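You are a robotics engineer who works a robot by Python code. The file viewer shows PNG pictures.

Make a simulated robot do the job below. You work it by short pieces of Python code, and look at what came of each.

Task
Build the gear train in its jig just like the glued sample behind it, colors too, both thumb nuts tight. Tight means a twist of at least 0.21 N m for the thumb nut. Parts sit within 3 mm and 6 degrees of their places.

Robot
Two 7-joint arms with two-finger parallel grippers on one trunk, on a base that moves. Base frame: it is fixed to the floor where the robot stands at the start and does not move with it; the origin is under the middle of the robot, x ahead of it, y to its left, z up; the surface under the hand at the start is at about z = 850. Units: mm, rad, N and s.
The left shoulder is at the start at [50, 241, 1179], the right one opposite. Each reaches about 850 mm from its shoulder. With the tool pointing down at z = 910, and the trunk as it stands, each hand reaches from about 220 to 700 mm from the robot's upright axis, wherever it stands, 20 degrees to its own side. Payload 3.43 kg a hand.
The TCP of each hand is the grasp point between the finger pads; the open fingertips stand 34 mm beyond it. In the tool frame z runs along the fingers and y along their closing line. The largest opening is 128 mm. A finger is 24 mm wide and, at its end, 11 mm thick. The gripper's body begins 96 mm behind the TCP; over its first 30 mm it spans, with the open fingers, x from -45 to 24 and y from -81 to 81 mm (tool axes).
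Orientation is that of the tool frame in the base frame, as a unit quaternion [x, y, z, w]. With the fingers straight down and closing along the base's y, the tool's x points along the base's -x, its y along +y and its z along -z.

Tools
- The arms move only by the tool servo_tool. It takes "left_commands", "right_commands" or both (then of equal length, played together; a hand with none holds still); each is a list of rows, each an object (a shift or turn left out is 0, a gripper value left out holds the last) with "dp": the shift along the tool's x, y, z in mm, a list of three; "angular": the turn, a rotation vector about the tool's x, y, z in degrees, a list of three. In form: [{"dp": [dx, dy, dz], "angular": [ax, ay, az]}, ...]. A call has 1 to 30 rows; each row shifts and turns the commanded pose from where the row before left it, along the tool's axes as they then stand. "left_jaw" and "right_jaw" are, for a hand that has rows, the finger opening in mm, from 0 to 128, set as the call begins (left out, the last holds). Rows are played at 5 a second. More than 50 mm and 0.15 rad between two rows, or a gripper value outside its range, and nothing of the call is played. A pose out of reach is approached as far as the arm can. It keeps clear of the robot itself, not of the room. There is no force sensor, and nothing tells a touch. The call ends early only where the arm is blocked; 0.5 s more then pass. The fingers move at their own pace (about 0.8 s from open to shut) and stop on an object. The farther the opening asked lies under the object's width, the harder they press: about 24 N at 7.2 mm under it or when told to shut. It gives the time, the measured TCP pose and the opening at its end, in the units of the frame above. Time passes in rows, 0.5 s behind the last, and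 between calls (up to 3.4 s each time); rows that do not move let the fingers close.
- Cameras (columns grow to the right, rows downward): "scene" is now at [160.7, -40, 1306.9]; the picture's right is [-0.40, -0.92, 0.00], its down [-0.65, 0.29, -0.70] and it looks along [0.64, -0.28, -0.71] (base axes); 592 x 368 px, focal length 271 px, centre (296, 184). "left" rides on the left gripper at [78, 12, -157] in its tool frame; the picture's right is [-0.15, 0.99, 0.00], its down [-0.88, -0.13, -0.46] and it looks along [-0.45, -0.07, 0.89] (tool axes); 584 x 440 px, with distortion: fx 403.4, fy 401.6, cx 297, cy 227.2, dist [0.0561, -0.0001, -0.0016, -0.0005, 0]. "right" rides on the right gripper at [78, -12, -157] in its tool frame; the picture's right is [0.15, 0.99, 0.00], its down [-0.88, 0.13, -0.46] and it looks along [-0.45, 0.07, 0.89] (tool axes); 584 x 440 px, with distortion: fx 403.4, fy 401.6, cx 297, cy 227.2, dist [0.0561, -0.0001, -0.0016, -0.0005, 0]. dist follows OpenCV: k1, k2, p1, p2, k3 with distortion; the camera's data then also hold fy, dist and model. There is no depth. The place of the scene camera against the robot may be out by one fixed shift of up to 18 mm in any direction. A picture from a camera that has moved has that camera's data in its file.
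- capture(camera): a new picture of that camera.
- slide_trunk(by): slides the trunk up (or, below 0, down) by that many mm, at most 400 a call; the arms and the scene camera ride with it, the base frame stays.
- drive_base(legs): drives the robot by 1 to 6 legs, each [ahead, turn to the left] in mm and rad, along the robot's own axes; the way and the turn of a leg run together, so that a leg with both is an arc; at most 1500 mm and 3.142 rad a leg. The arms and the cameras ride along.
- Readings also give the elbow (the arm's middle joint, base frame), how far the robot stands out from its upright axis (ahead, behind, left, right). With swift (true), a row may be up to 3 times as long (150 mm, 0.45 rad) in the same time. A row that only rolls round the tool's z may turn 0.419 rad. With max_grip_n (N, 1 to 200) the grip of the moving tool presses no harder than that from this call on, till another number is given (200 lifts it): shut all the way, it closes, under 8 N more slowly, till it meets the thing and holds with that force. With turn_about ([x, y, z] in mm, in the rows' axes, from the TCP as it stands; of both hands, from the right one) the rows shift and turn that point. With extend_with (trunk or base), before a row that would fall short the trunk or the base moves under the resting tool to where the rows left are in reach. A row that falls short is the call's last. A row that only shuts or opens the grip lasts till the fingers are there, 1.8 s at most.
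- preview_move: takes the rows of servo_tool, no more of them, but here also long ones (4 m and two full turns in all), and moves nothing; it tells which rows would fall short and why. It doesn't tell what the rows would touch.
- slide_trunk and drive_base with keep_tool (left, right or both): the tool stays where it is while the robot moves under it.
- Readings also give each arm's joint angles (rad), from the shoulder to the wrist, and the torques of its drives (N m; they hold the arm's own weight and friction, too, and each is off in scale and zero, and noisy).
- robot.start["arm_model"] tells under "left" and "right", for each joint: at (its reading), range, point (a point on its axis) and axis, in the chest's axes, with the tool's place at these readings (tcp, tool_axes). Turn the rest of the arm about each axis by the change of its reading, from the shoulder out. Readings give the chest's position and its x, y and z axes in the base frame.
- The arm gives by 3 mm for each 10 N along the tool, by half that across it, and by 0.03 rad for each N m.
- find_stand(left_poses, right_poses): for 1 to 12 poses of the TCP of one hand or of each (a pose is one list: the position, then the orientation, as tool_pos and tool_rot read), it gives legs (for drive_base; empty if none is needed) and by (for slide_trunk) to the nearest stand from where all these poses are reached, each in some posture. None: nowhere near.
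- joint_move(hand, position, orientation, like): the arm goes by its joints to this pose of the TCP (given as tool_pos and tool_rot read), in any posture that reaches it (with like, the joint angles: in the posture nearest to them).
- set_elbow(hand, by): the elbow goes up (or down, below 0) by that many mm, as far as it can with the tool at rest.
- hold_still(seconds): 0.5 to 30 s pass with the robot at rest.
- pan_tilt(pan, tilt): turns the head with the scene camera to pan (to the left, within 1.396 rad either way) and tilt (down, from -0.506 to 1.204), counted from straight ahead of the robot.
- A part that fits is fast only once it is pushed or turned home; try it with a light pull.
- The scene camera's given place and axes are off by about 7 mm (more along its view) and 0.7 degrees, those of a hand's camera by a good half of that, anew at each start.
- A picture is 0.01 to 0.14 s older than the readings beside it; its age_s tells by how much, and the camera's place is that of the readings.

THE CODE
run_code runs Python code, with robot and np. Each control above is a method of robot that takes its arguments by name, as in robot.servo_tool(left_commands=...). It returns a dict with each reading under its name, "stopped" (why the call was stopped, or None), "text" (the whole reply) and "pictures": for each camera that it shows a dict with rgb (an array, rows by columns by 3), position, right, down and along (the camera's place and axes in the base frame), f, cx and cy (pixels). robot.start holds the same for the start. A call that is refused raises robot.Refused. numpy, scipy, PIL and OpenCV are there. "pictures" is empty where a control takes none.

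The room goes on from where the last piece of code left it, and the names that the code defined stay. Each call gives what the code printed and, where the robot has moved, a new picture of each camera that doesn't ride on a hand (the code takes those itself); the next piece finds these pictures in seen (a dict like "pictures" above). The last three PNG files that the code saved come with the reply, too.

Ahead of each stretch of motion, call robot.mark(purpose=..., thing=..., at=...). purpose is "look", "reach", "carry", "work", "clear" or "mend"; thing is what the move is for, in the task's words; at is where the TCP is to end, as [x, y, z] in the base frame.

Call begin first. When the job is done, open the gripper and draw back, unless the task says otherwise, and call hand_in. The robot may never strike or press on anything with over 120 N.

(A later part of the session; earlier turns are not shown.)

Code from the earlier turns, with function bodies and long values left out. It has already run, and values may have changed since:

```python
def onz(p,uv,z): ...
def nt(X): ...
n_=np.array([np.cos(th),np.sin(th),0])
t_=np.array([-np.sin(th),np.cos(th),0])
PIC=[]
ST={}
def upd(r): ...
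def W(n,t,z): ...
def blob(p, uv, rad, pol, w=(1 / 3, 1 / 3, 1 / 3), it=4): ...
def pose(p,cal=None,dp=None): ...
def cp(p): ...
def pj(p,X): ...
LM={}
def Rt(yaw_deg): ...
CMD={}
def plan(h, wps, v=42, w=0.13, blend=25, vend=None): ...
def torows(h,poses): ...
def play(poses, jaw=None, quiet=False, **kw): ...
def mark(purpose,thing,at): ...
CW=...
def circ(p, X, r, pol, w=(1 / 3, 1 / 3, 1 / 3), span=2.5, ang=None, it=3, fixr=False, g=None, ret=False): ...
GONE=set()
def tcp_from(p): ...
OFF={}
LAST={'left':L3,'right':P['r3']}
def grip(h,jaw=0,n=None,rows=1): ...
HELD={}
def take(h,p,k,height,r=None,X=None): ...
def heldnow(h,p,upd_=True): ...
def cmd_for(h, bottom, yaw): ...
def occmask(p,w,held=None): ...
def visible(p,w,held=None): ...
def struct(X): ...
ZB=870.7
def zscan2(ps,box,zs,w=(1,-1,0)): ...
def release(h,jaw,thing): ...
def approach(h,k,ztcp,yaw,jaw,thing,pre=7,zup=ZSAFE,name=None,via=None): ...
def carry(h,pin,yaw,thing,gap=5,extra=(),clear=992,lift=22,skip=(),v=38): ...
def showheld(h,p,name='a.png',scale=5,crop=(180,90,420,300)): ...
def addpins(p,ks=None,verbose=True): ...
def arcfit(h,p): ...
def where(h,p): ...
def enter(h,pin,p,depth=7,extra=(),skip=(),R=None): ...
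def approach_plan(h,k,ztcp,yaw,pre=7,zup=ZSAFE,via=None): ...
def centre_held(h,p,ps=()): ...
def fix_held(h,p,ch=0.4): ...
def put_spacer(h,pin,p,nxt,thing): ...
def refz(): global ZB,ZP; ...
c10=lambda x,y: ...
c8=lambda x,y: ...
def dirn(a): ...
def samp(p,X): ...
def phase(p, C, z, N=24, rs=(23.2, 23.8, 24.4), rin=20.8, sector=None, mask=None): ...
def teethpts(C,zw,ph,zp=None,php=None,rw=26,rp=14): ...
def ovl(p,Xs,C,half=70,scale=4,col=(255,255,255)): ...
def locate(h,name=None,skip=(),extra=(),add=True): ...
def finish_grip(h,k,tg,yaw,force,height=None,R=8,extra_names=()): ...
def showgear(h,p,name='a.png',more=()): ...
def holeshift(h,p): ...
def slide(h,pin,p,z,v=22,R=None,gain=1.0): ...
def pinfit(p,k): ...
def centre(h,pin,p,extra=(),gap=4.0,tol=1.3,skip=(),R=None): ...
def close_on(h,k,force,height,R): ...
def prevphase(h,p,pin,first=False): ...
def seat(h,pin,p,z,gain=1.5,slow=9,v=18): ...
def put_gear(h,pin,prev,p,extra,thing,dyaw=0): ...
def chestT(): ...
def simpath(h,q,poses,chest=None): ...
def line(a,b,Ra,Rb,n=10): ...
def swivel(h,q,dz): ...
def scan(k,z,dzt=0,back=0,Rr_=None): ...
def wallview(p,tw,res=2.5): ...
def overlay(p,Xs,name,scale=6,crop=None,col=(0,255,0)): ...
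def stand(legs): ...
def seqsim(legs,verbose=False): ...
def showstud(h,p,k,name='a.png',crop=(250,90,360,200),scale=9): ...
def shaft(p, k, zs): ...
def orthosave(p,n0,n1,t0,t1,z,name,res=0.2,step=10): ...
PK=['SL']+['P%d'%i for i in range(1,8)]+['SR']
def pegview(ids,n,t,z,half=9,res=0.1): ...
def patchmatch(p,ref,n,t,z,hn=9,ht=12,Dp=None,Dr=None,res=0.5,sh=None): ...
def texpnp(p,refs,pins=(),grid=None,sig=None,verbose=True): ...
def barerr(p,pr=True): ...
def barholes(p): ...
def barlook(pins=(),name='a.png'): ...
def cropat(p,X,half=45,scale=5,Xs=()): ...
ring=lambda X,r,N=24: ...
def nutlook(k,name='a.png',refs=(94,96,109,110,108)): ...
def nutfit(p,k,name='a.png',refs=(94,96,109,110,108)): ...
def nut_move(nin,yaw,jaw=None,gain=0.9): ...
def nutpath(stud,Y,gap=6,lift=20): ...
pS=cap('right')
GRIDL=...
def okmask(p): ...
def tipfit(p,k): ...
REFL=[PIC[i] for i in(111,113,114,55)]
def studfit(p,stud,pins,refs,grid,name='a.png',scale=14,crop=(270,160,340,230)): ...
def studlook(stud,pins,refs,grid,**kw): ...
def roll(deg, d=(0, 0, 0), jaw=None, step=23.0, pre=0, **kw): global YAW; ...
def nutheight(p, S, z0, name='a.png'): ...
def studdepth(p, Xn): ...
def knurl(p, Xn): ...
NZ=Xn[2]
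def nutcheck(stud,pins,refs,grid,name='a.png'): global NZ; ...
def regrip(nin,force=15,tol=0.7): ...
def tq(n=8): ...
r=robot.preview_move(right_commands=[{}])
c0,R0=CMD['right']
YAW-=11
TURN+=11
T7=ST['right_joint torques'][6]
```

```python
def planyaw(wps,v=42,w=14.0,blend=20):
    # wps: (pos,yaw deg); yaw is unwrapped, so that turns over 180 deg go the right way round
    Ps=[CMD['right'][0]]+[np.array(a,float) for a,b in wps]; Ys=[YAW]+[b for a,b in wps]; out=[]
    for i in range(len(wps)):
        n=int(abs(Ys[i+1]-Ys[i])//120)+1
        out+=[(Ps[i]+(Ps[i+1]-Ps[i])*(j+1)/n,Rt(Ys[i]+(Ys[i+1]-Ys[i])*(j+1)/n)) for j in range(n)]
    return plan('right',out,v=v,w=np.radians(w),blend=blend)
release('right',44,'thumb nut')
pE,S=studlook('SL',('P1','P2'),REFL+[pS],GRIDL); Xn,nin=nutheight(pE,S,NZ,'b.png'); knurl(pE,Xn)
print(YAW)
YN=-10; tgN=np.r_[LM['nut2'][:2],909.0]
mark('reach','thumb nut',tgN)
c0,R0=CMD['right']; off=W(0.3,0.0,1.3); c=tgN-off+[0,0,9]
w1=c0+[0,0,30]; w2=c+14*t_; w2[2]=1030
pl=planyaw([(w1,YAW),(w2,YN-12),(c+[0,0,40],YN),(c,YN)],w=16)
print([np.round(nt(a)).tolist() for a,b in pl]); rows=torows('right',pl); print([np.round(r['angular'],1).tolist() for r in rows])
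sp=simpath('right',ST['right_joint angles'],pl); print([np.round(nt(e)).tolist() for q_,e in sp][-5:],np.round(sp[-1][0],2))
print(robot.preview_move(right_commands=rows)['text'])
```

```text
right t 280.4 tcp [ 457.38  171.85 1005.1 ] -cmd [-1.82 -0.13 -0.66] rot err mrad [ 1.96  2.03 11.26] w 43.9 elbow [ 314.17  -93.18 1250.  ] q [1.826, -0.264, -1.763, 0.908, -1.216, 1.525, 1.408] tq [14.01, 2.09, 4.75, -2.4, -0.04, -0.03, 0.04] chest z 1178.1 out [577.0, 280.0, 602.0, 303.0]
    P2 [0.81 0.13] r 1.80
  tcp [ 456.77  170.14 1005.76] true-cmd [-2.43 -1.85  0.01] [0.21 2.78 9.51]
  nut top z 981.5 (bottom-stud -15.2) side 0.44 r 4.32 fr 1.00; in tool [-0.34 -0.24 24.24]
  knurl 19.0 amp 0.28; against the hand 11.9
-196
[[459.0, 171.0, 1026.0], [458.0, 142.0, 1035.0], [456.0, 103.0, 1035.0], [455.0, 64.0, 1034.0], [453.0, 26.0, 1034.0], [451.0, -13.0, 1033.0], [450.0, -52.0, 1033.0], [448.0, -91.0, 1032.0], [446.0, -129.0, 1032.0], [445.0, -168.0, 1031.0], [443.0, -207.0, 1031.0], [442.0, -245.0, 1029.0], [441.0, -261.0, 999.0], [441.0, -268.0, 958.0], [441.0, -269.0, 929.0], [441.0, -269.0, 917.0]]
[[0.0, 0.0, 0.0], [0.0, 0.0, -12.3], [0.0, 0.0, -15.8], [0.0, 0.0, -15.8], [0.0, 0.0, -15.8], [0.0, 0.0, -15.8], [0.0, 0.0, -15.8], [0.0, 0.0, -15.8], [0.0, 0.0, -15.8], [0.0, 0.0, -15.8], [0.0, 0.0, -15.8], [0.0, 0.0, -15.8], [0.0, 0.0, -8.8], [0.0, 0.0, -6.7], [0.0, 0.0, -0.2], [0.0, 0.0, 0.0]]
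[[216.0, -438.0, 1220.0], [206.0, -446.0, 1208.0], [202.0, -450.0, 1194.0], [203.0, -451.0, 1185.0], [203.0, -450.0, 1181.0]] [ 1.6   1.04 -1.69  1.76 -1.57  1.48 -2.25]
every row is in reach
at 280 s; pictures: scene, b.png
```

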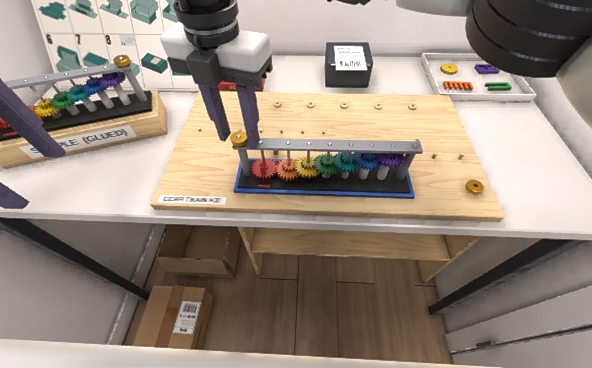

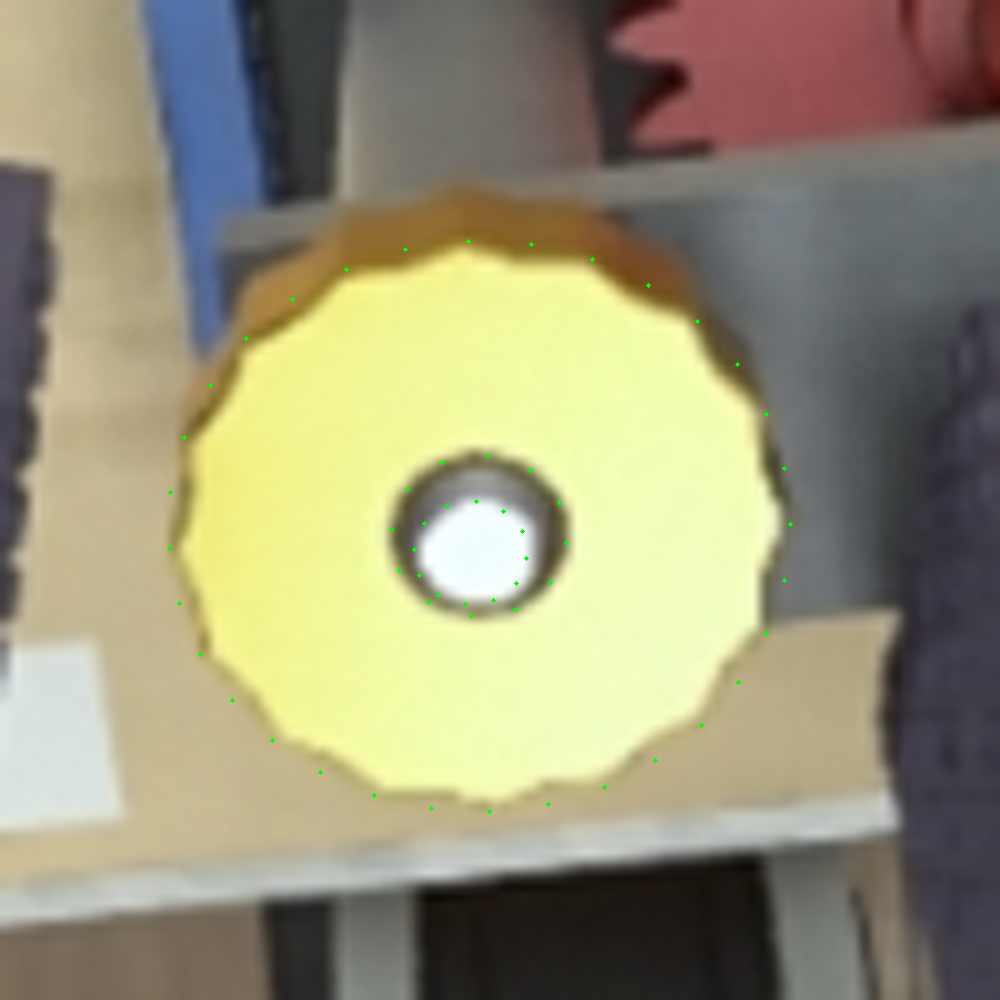

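```python
pl=[(c0+[0,0,11],R0),(c0+[0,0,27],R0)]+pl[1:]
try:
    play({'right':pl}); YAW=YN
    pR,nin=nutlook('nut2',refs=(94,96,109,110,108,124))
except robot.Refused as ex: print('refused',ex)
```

```text
refused row 3 steps farther than a row can; nothing moved
at 280 s; pictures: scene
```

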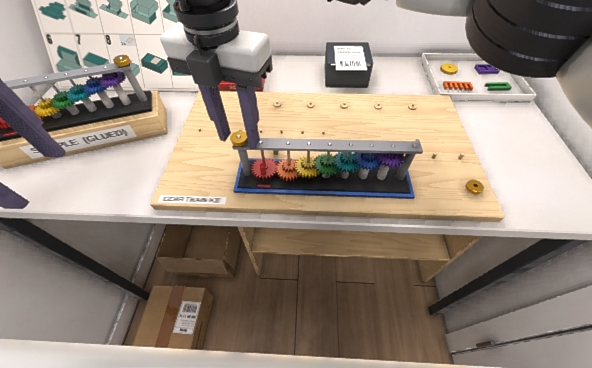

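```python
c0,R0=CMD['right']; w1=c0+[0,0,32]
pl=planyaw([(w1,YAW+14),(w2,YN-26),(c+[0,0,30],YN-4),(c,YN)],w=8.3,blend=14)
rows=torows('right',pl); print(len(rows),max(abs(r['angular'][2]) for r in rows),max(np.linalg.norm(r['dp']) for r in rows)); print([np.round(nt(a)).tolist() for a,b in pl])
play({'right':pl}); YAW=YN
pR,nin=nutlook('nut2',refs=(94,96,109,110,108,124))
```

```text
25 7.9969604863222274 30.75479259225741
[[459.0, 172.0, 1015.0], [459.0, 172.0, 1033.0], [458.0, 154.0, 1037.0], [457.0, 131.0, 1037.0], [456.0, 108.0, 1037.0], [455.0, 84.0, 1036.0], [455.0, 61.0, 1036.0], [454.0, 38.0, 1035.0], [453.0, 14.0, 1035.0], [452.0, -9.0, 1034.0], [451.0, -32.0, 1034.0], [450.0, -56.0, 1034.0], [449.0, -79.0, 1033.0], [448.0, -103.0, 1033.0], [447.0, -126.0, 1032.0], [446.0, -149.0, 1032.0], [445.0, -173.0, 1031.0], [444.0, -196.0, 1031.0], [443.0, -219.0, 1031.0], [442.0, -243.0, 1030.0], [441.0, -257.0, 1015.0], [441.0, -262.0, 985.0], [441.0, -267.0, 954.0], [441.0, -269.0, 929.0], [441.0, -269.0, 917.0]]
right t 285.9 tcp [ 442.81 -269.03  917.8 ] -cmd [ 1.62 -0.41  1.1 ] rot err mrad [-1.86 -2.14  9.9 ] w 43.9 elbow [ 205.01 -450.71 1183.8 ] q [1.611, 1.035, -1.698, 1.752, -1.569, 1.477, -2.258] tq [11.3, -0.08, 6.25, 0.01, -0.03, 0.03, 0.03] chest z 1178.1 out [512.0, 280.0, 602.0, 562.0]
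  tex [94, 96, 109, 110, 108, 124] n 68 rms 0.35 pins [] d [-1.61 -0.31  0.82] [ 0.56 -0.1   0.36]
  tcp [ 442.88 -269.06  919.33] true-cmd [ 1.7  -0.44  2.63] [-3.09 -0.2   6.01] nut moved [-0.27 -0.12  0.  ] r 4.27 fr 1.00 nut in tool [ 1.72  0.14 34.97]
at 286 s; pictures: scene, a.png
```

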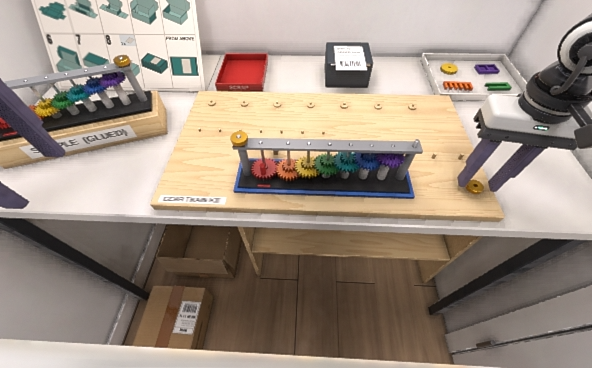

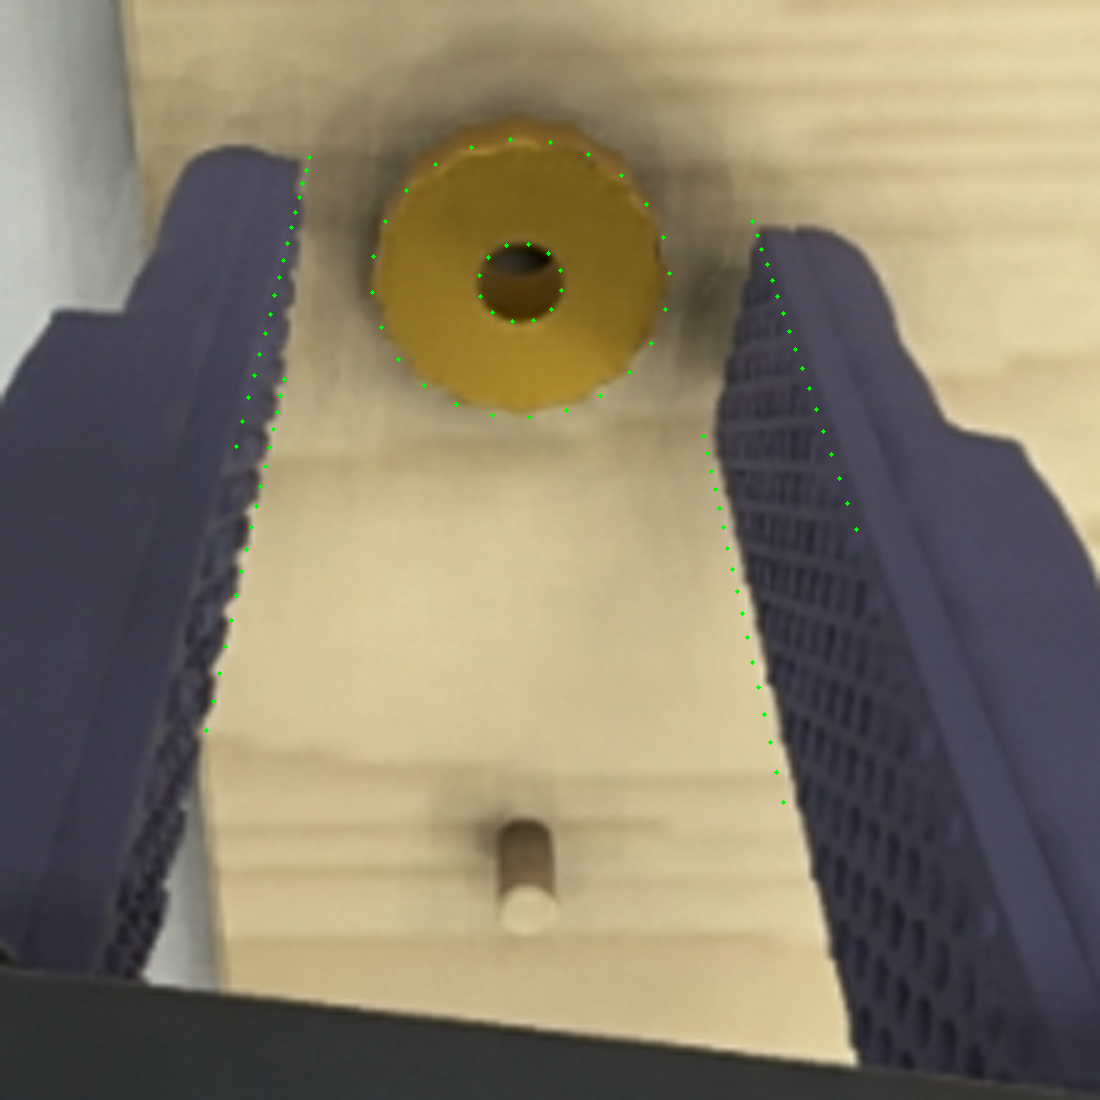

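```python
AX=np.array([0.35,-0.3,24.5]); RN=(94,96,109,110,108,124)
nut_move(nin,YN,jaw=38,gain=0.8)
pR,nin=nutlook('nut2',refs=RN)
R=Rt(YN); dd=(nin-AX)*[0.9,0.5,0]; a=CMD['right'][0]+R@dd
if abs(dd[0])<1.0:
    play({'right':[(a,R)]*3},{'right':0},max_grip_n=15)
    pR,nin=nutlook('nut2',refs=RN)
    HELD['right']=dict(k='nut2',top=nin.copy(),ax=tcp_from(pR)[1].T@np.array([0,0,-1.]),H=13.2,R=15); GONE.add('nut2')
    for Y in(25,30,35):
        c,pl=nutpath('SR',Y,gap=7); sp=simpath('right',ST['right_joint angles'],pl); print(Y,np.round(sp[-1][0],2),len(pl))
    print([np.round(nt(a)).tolist() for a,b in pl])
```

```text
right t 286.7 tcp [ 442.33 -268.87  908.1 ] -cmd [ 2.17 -0.79  1.87] rot err mrad [-2.   -0.14  9.9 ] w 37.5 elbow [ 207.55 -449.15 1179.2 ] q [1.592, 1.035, -1.703, 1.752, -1.583, 1.456, -2.257] tq [10.85, 0.1, 6.26, -0.12, -0.12, 0.01, 0.05] chest z 1178.0 out [511.0, 280.0, 602.0, 562.0]
  tex [94, 96, 109, 110, 108, 124] n 70 rms 0.33 pins [] d [-2.08 -1.1   0.81] [ 0.37  0.2  -0.36]
  tcp [ 442.22 -268.89  909.3 ] true-cmd [ 2.05 -0.81  3.07] [-0.66 -0.84  6.95] nut moved [-0.3 -0.1  0. ] r 4.30 fr 1.00 nut in tool [ 1.06  0.01 24.93]
right t 288.1 tcp [ 442.27 -269.    908.  ] -cmd [ 2.71 -1.18  1.77] rot err mrad [-2.   -0.14  9.9 ] w 29.0 elbow [ 202.2  -449.52 1177.3 ] q [1.59, 1.035, -1.703, 1.752, -1.583, 1.456, -2.257] tq [11.12, -0.36, 6.52, -0.33, 0.02, -0.02, 0.02] chest z 1178.0 out [511.0, 280.0, 602.0, 562.0]
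  tex [94, 96, 109, 110, 108, 124] n 70 rms 0.40 pins [] d [-2.12 -1.11  0.85] [ 0.35  0.34 -0.36]
  tcp [ 442.19 -269.08  909.13] true-cmd [ 2.63 -1.26  2.9 ] [-0.98 -0.62  6.55] nut moved [-0.34 -0.54  0.  ] r 4.29 fr 1.00 nut in tool [ 1.03 -0.24 24.77]
25 [ 1.76  0.67 -1.57  1.67 -1.41  1.67 -2.57] 9
30 [ 1.76  0.67 -1.57  1.67 -1.41  1.68 -2.65] 10
35 [ 1.76  0.67 -1.56  1.67 -1.41  1.68 -2.74] 10
[[440.0, -267.0, 926.0], [440.0, -260.0, 966.0], [441.0, -253.0, 1005.0], [442.0, -242.0, 1037.0], [445.0, -218.0, 1040.0], [448.0, -193.0, 1040.0], [450.0, -168.0, 1040.0], [453.0, -143.0, 1040.0], [455.0, -127.0, 1037.0], [455.0, -127.0, 1026.0]]
at 288 s; pictures: scene, a.png
```

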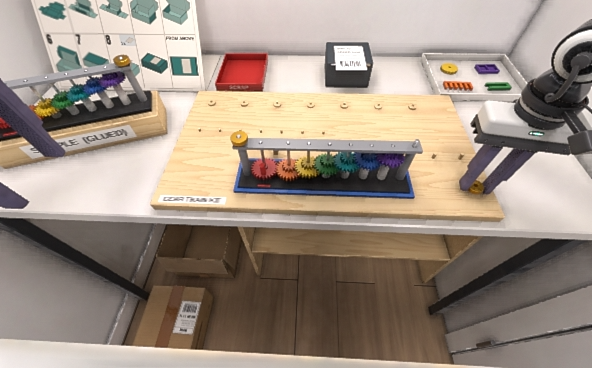

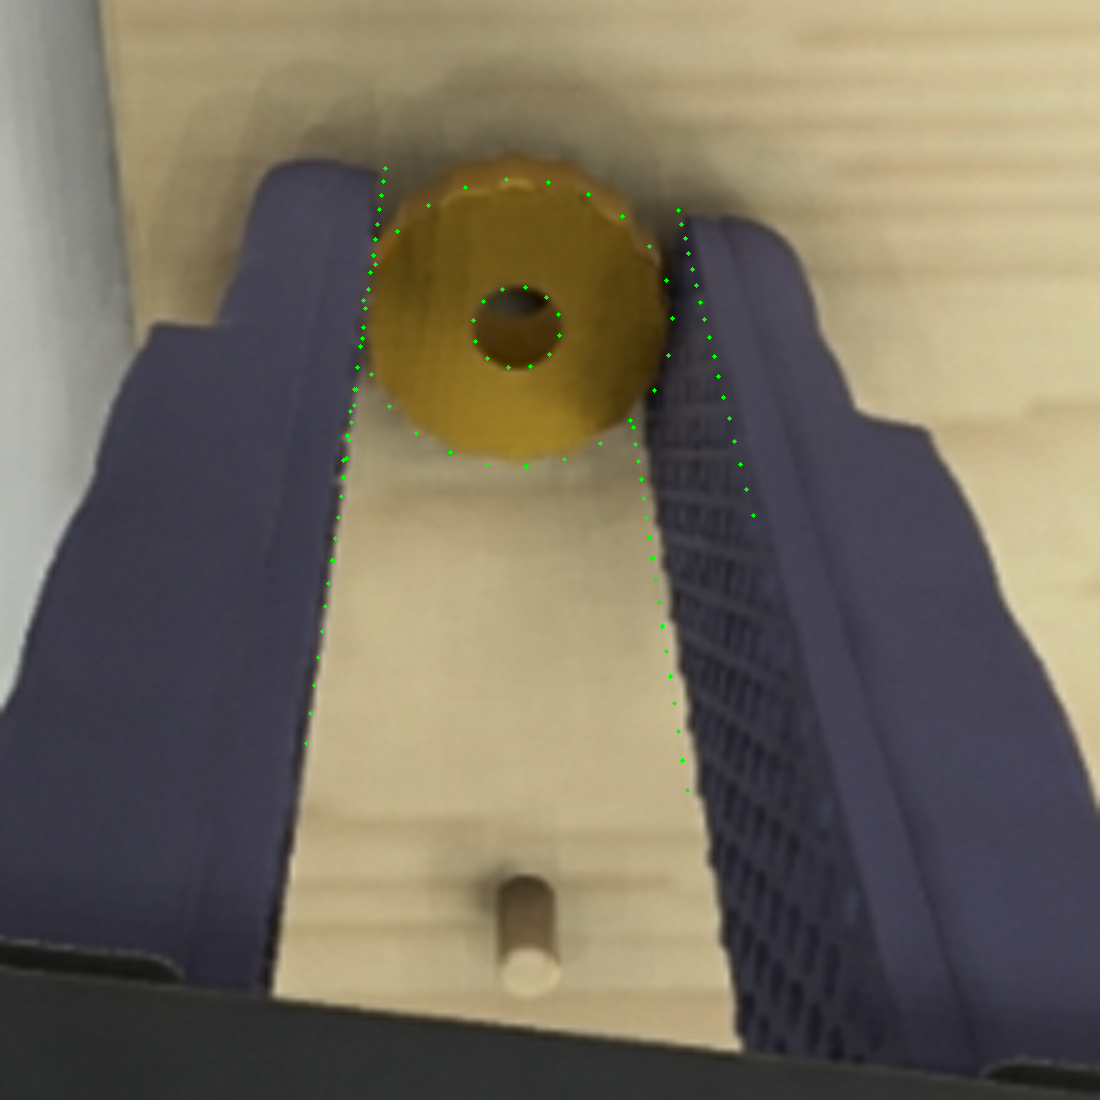

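```python
OFF['right']=(W(0.2,0.0,0.5),OFF['right'][1]); YS=37
c,pl=nutpath('SR',YS,gap=6)
mark('carry','thumb nut',c)
play({'right':pl}); YAW=YS
GRIDR=[(n,t,ZB,9,12) for n in(562,580,604,622,640,660) for t in np.arange(-280,60,22)]+[(398,t,ZB,7,12) for t in np.arange(-280,20,22)]+[(n,t,ZB,9,12) for n in(418,436,454,482,500,545) for t in(-175,)]+[(n,t,ZB,9,12) for n in(482,500,545) for t in np.arange(-285,-180,22)]+[(586.2,t,875,7,7) for t in(18.1,66)]
REFR=[PIC[i] for i in(89,98,100,108,118)]
LAST['right']['d']*=0.5
pT,d=studlook('SR',('P7','P6','P5','P4'),REFR,GRIDR)
overlay(pT,[LM[k]+[0,0,1.5*(k[0]=='P')] for k in PK],'b.png',2)
```

```text
right t 290.7 tcp [ 457.64 -127.63 1028.1 ] -cmd [0.25 0.52 1.1 ] rot err mrad [ 0.    0.   14.14] w 29.0 elbow [ 281.94 -368.72 1224.9 ] q [1.751, 0.665, -1.545, 1.658, -1.417, 1.695, -2.798] tq [13.77, -0.08, 6.59, -0.75, -0.05, 0.11, 0.03] chest z 1177.6 out [537.0, 280.0, 602.0, 479.0]
  tcp [ 457.67 -128.28 1028.71] true-cmd [ 0.28 -0.13  1.71] [-0.77 -0.14 11.52]
  hole shift [0.04 0.01 0.  ] r 4.26 fr 1.00
  bottom-stud [ 0.09 -0.17  7.21]
at 291 s; pictures: scene, a.png, b.png
```

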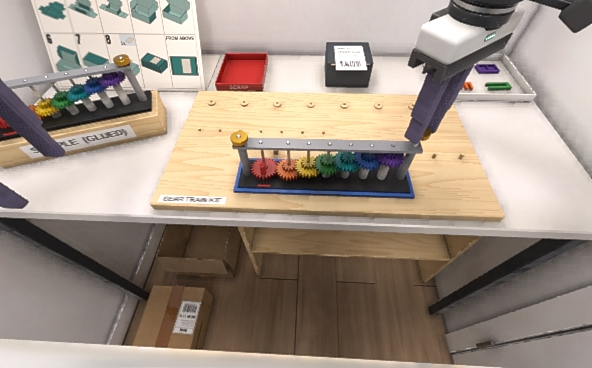

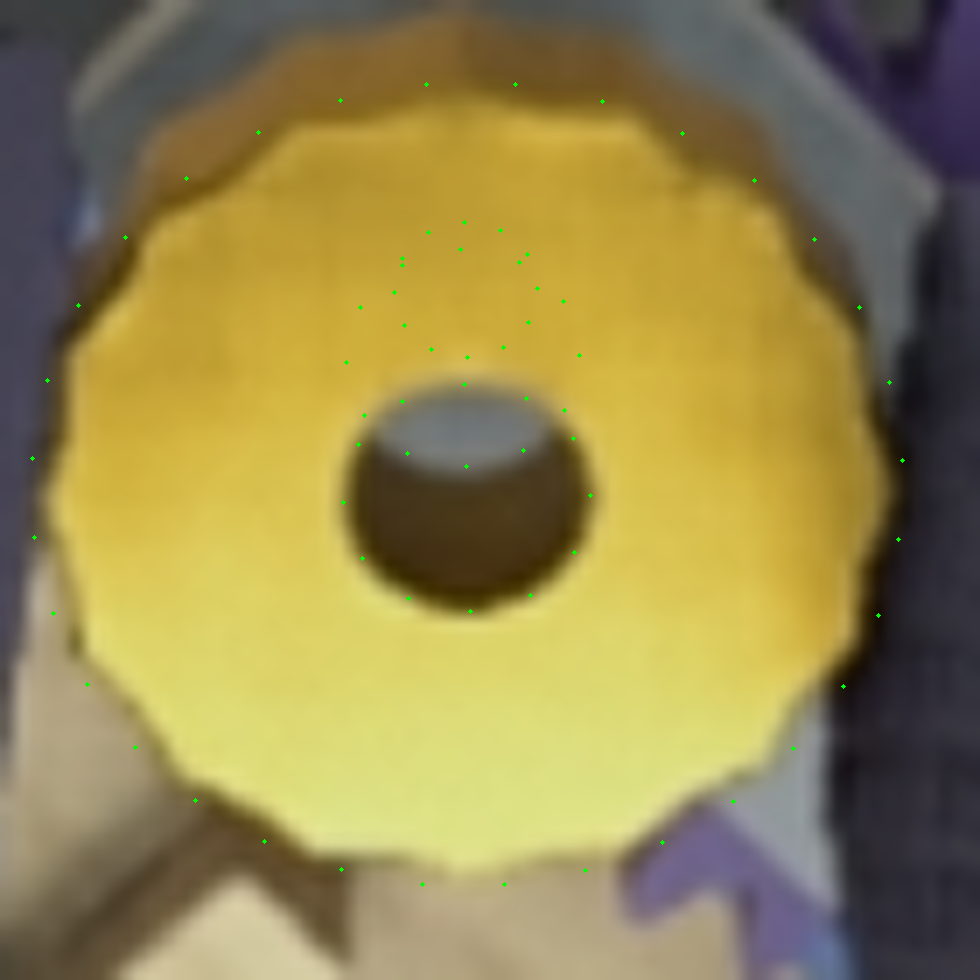

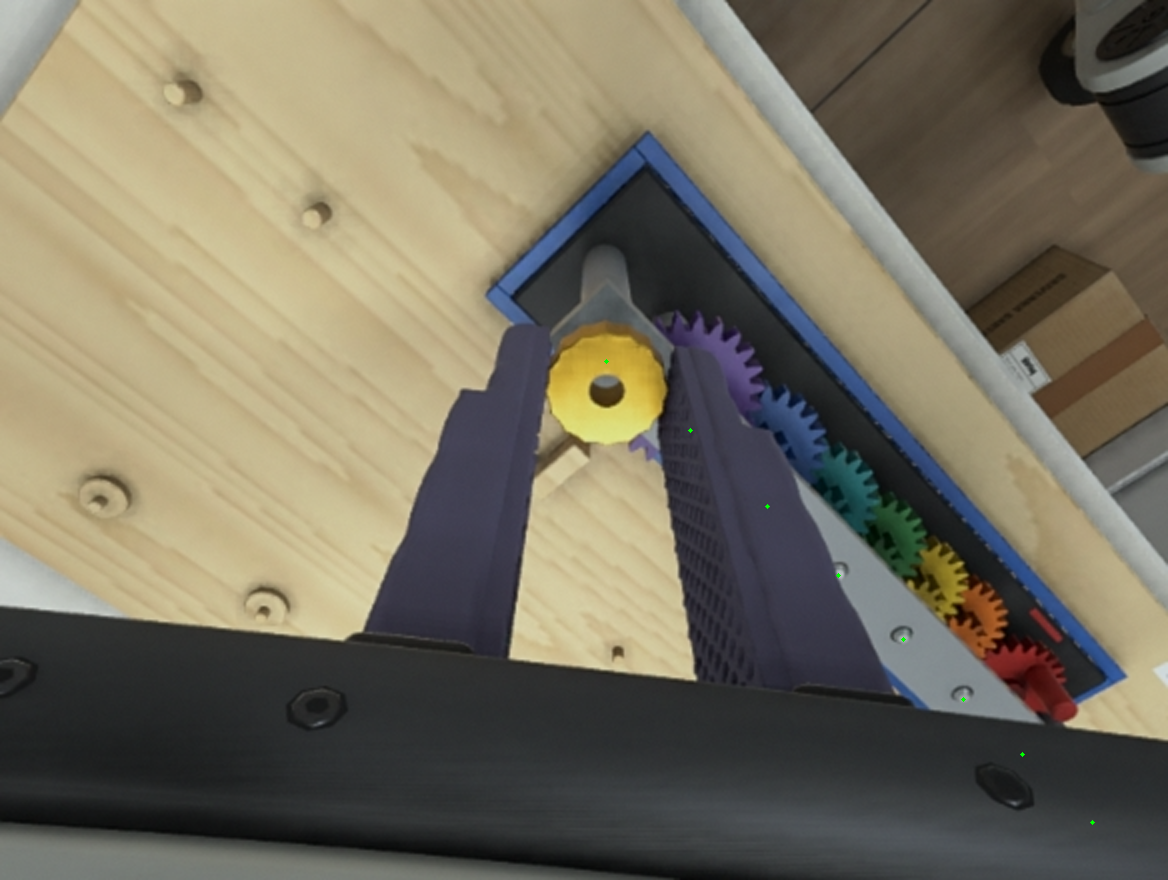

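```python
S=LM['SR']; R_,c_=pose(pT); v=(S-c_)[:2]; v/=np.linalg.norm(v); side=np.array([-v[1],v[0],0])
Xs=[np.r_[S[:2],z]+s*8*side for z in np.arange(884,960,5) for s in(-1,1)]+ring(np.r_[S[:2],883],8,24)
Xs+=[np.r_[S[:2],969.2]-12*t_+a*n_ for a in np.arange(-12,12.1,2)]+[np.r_[S[:2],969.2]+s*12*n_+a*t_ for a in np.arange(-12,16,2) for s in(-1,1)]
overlay(pT,Xs,'a.png',12,(262,110,347,195))
for k in('P3','P4','P5'):
    f=tipfit(pT,k); print(k,nt(f[0]-LM[k]),np.round(f[1:],2))
print(nt(side))
```

```text
P3 [-0.42 -0.42  0.  ] [ 1.72  0.21 20.62  0.92]
P4 [-0.39 -0.43  0.  ] [ 1.66  0.19 30.4   1.  ]
P5 [-1.08 -0.39  0.  ] [ 1.29  0.41 50.64  0.79]
[-0.75  0.66  0.  ]
at 291 s; pictures: a.png
```

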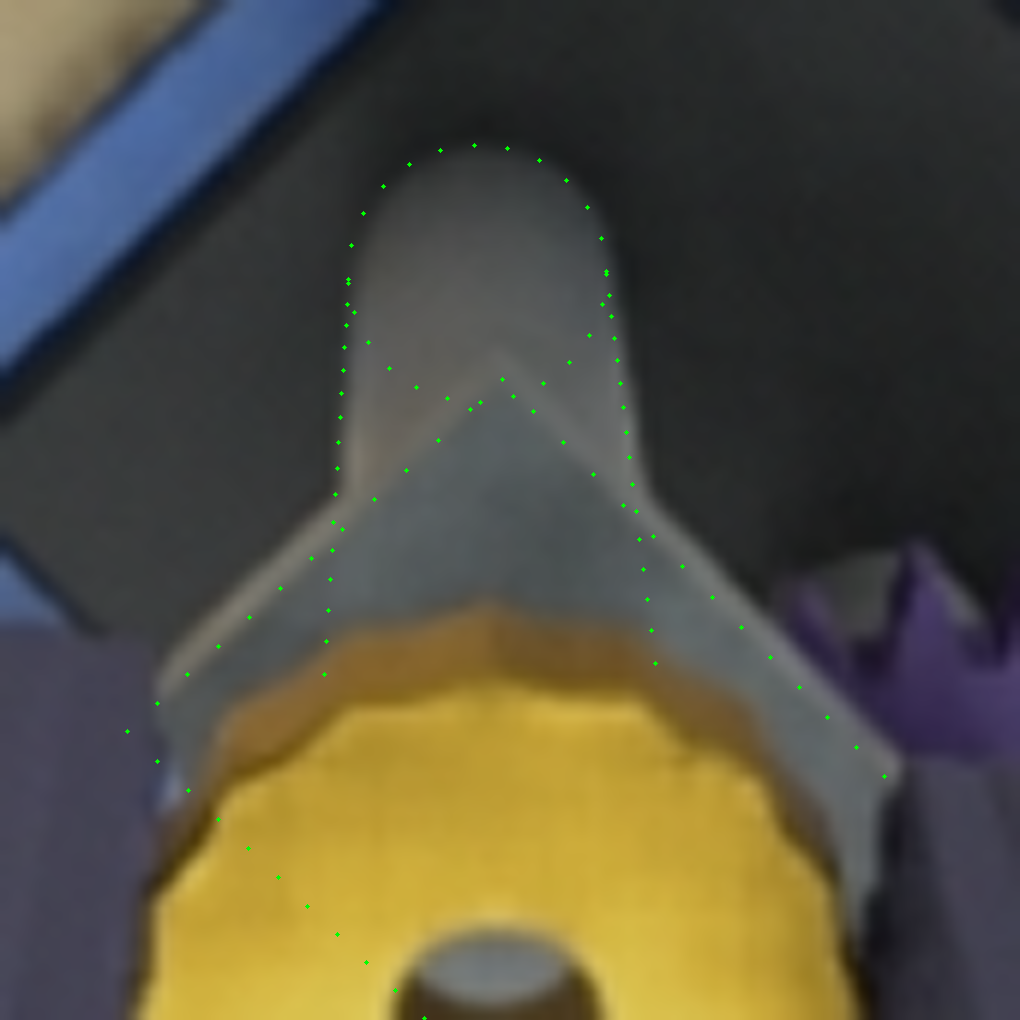

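```python
LM['SR']=LM['SR']+W(-0.25,0.0,0); d=d+W(0.25,0,0)
c0=CMD['right'][0]; e_=c0+np.r_[-0.9*d[:2],-d[2]-4.5]
play({'right':[(np.r_[e_[:2],c0[2]+(e_[2]-c0[2])*f],Rt(YS)) for f in(0.3,0.55,0.72,0.87,1)]})
pT2,d=studlook('SR',(),REFR,GRIDR)
```

```text
right t 292.1 tcp [ 457.82 -128.83 1015.6 ] -cmd [ 0.74 -0.83  0.31] rot err mrad [ 2.7  -0.85 12.17] w 29.0 elbow [ 280.68 -372.29 1222.7 ] q [1.742, 0.675, -1.573, 1.672, -1.426, 1.658, -2.794] tq [12.25, 0.84, 5.62, -0.97, -0.43, 0.44, 0.0] chest z 1179.2 out [537.0, 280.0, 602.0, 480.0]
  tcp [ 457.21 -128.77 1017.68] true-cmd [ 0.13 -0.77  2.4 ] [ 2.46 -0.08 10.3 ]
  hole shift [0.02 0.03 0.  ] r 4.26 fr 0.81
  bottom-stud [-0.12 -0.53 -3.82]
at 292 s; pictures: scene, a.png
```

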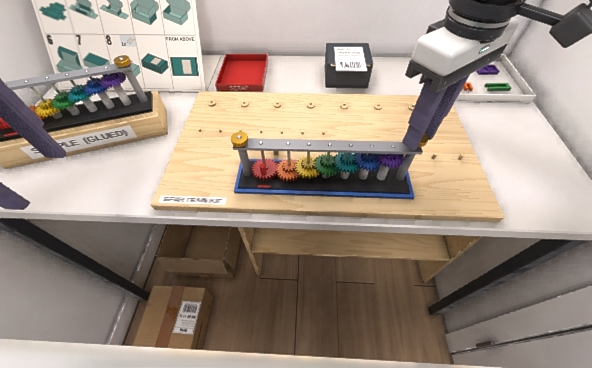

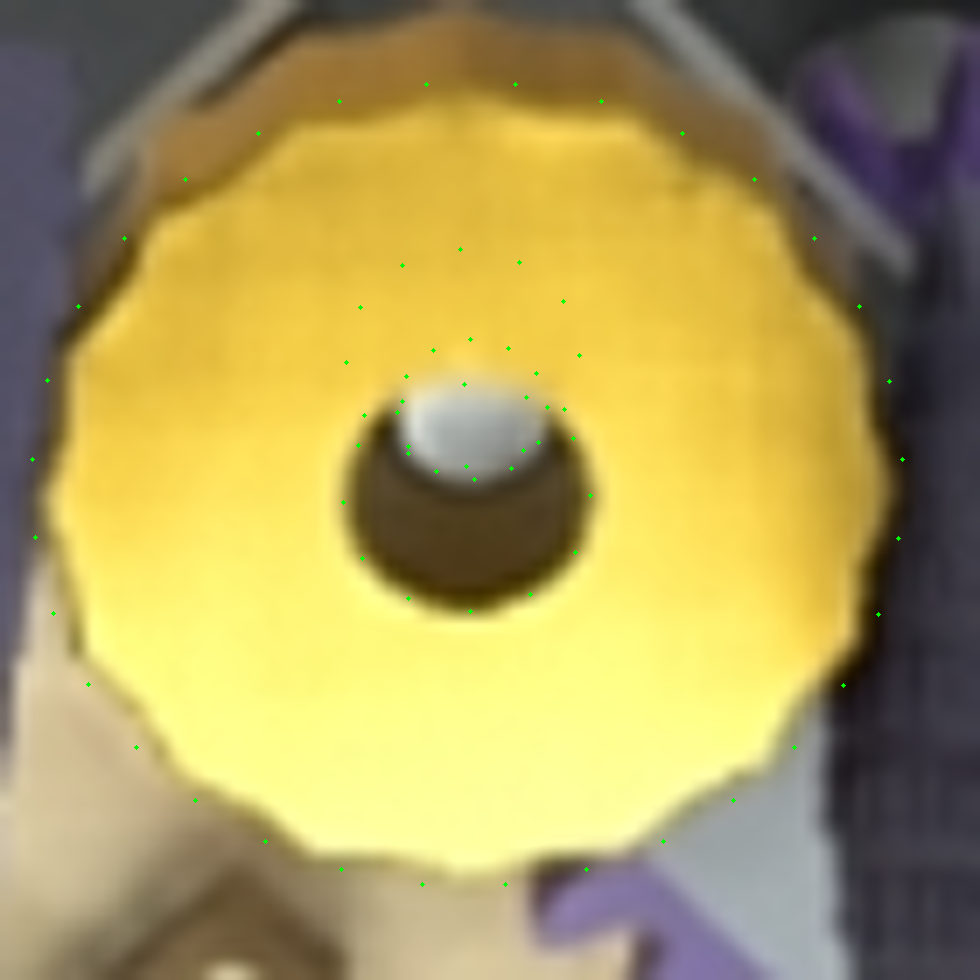

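```python
def roll(deg,d=(0,0,0),jaw=None,step=23.0,pre=0,ecc=None,first=(),**kw):
    global YAW
    N=int(np.ceil(abs(deg)/step+1.0)) if abs(deg)>step else (2 if abs(deg)>6 else 1); sp=np.ones(N)
    if N>=3: sp[0]=0.55; sp[-1]=0.45
    f=np.cumsum(sp)/sp.sum(); c0,R0=CMD['right']; ps=[(c0.copy(),R0)]*pre+list(first)
    if len(first): c0=first[-1][0]
    E=np.zeros(3) if ecc is None else np.array([ecc,0,0])
    ps+=[(c0+np.array(d,float)*x+Rt(YAW)@E-Rt(YAW-deg*x)@E,Rt(YAW-deg*x)) for x in f]
    r=play({'right':ps},{'right':jaw},**kw); YAW-=deg; return r
c0=CMD['right'][0]; e_=c0+W(0,0.5,-10.6-d[2]-0.6)
mark('work','thumb nut',e_)
first=[(c0+(e_-c0)*f,Rt(YS)) for f in(0.4,0.75,1)]
print(ST["right joints allow a turn about the tool's z of"])
try: roll(320,W(0,0,-0.9),ecc=0.6,first=first)
except robot.Refused as ex: print('refused',ex)
HN2=HELD.pop('right'); NZ=985.4; TURN=320
p_,nin,dep,k=nutcheck('SR',('P7','P6'),REFR+[pT],GRIDR)
```

```text
[6.109, -0.175]
right t 296.1 tcp [ 457.09 -128.54 1009.1 ] -cmd [ 0.36 -1.26  2.09] rot err mrad [-1.35 -1.47  5.82] w 29.0 elbow [ 270.71 -361.33 1277.7 ] q [1.979, 0.639, -1.908, 1.674, -1.255, 1.457, 2.758] tq [11.27, -0.75, 4.67, -1.78, -0.16, 0.04, 0.07] chest z 1176.4 out [546.0, 280.0, 602.0, 480.0]
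    P7 [-0.27 -0.27] r 1.84
    P6 [-0.22 -0.44] r 1.73
  tcp [ 456.57 -128.04 1010.64] true-cmd [-0.17 -0.76  3.63] [-1.39 -0.12  2.77]
  nut top z 986.4 (bottom-stud -10.3) side 0.17 r 4.28 fr 1.00; in tool [ 1.22 -0.28 24.2 ]
  stud flat 1.65 under nut top (r 4.26 2.73 fr 1.00 1.00 side 0.02)
  knurl 20.0 amp 0.38; against the hand 10.4
at 296 s; pictures: scene, a.png
```

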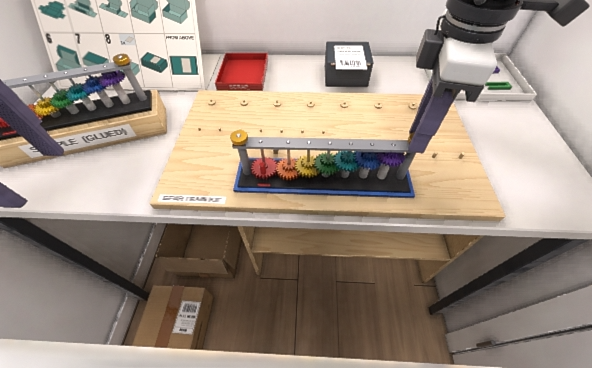

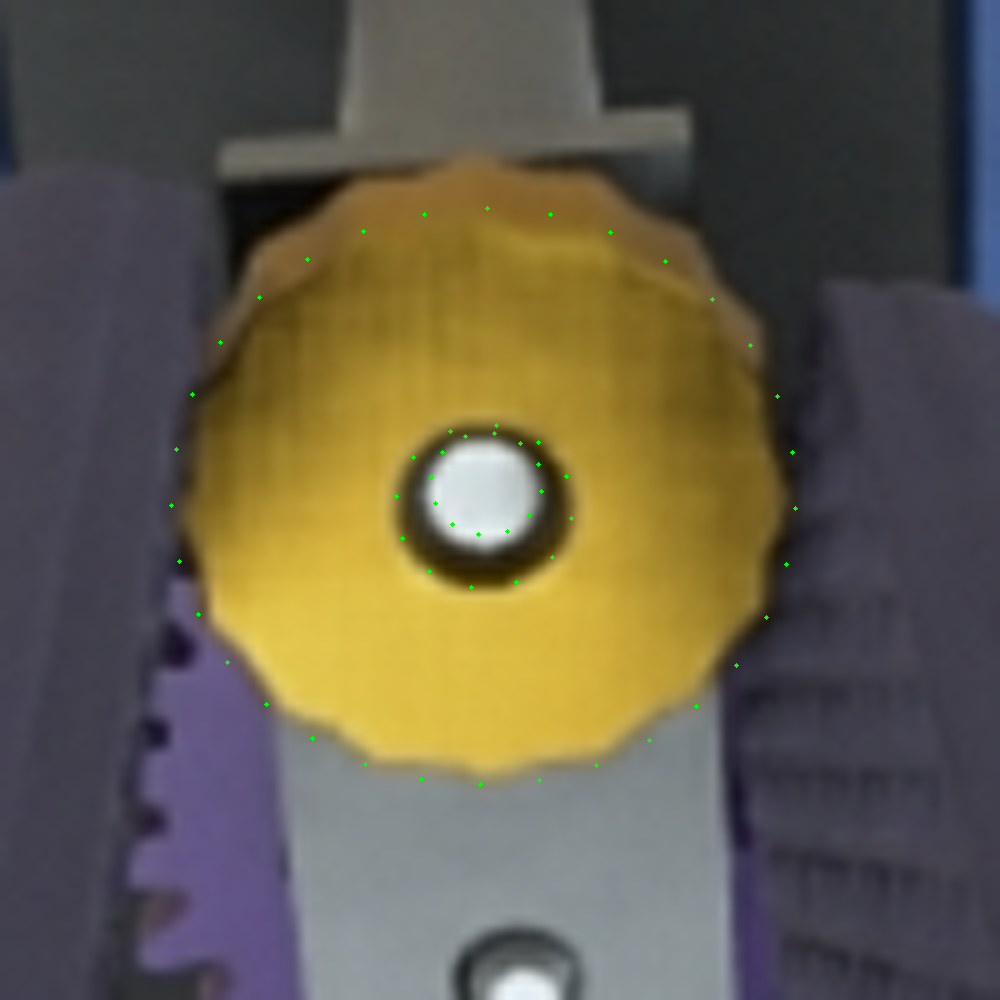

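```python
AX=np.array([0.45,-0.3,24.3])
def look2(name='a.png'):
    global NZ
    p,nin,dep,k=nutcheck('SR',('P7','P6'),REFR+[pT],GRIDR,name)
    top=LM['SR'][2]+2.75-TURN/288.; NZ=top; pos,R=tcp_from(p); R_,c=pose(p)
    X,r_,_,_,fr=circ(p,onz(cp(p),blob(p,pj(p,np.r_[LM['SR'][:2],top])[0],8.3,-1,CW.get('nut1',(1/3,1/3,1/3)))[0],top),4.28,-1,CW.get('nut1',(1/3,1/3,1/3)))
    n2=R.T@(X-pos); print('  nut in tool (by thread height)',n2,'fr %.2f'%fr,'T7',ST['right_joint torques'][6]); return n2,dep
roll(-320,W(0.0,0.0,0.3),jaw=38,pre=1)
nin,dep=look2('b.png')
sh=regrip(nin); x0=nin[0]-(Rt(YAW).T@sh)[0]
roll(320,W(0,0,-1.1+np.clip(24.3-nin[2],-0.5,0.5)*0),jaw=0,pre=1,max_grip_n=15,ecc=np.clip(x0-0.45,-0.6,0.6)); TURN+=320
nin,dep=look2()
```

```text
right t 299.9 tcp [ 457.91 -129.12 1008.1 ] -cmd [ 1.18 -1.84  0.79] rot err mrad [ 3.62 -2.63 12.17] w 37.7 elbow [ 281.92 -371.88 1216.  ] q [1.728, 0.675, -1.574, 1.676, -1.438, 1.649, -2.794] tq [13.17, -0.04, 6.38, -0.64, 0.06, 0.17, -0.03] chest z 1177.0 out [537.0, 280.0, 602.0, 480.0]
  tcp [ 457.57 -128.39 1009.  ] true-cmd [ 0.84 -1.11  1.7 ] [ 1.79 -0.49 12.63]
  nut top z 985.8 (bottom-stud -10.9) side 0.05 r 4.26 fr 1.00; in tool [ 1.13  0.14 23.17]
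  stud flat 1.62 under nut top (r 4.28 2.77 fr 1.00 1.00 side -0.03)
  knurl 20.3 amp 0.28; against the hand 5.1
  nut in tool (by thread height) [ 0.85  0.19 23.83] fr 1.00 T7 -0.03
right t 304.1 tcp [ 457.19 -127.88 1006.6 ] -cmd [ 0.69 -0.75  0.39] rot err mrad [-2.7  -2.95  7.56] w 29.1 elbow [ 271.13 -363.93 1271.2 ] q [1.958, 0.641, -1.892, 1.679, -1.276, 1.463, 2.763] tq [11.91, -1.67, 5.67, -1.24, 0.32, -0.09, 0.03] chest z 1177.2 out [546.0, 280.0, 602.0, 481.0]
    P7 [-0.2  -0.28] r 1.82
    P6 [-0.23 -0.39] r 1.74
  tcp [ 456.48 -127.82 1007.66] true-cmd [-0.02 -0.69  1.45] [-4.47 -2.41  8.85]
  nut top z 985.4 (bottom-stud -11.3) side 0.13 r 4.25 fr 1.00; in tool [ 1.35 -0.32 22.28]
  stud flat 0.64 under nut top (r 4.24 2.75 fr 1.00 1.00 side -0.01)
  knurl 19.2 amp 0.37; against the hand 9.2
  nut in tool (by thread height) [ 0.8  -0.22 23.6 ] fr 1.00 T7 0.03
at 304 s; pictures: scene, b.png, a.png
```

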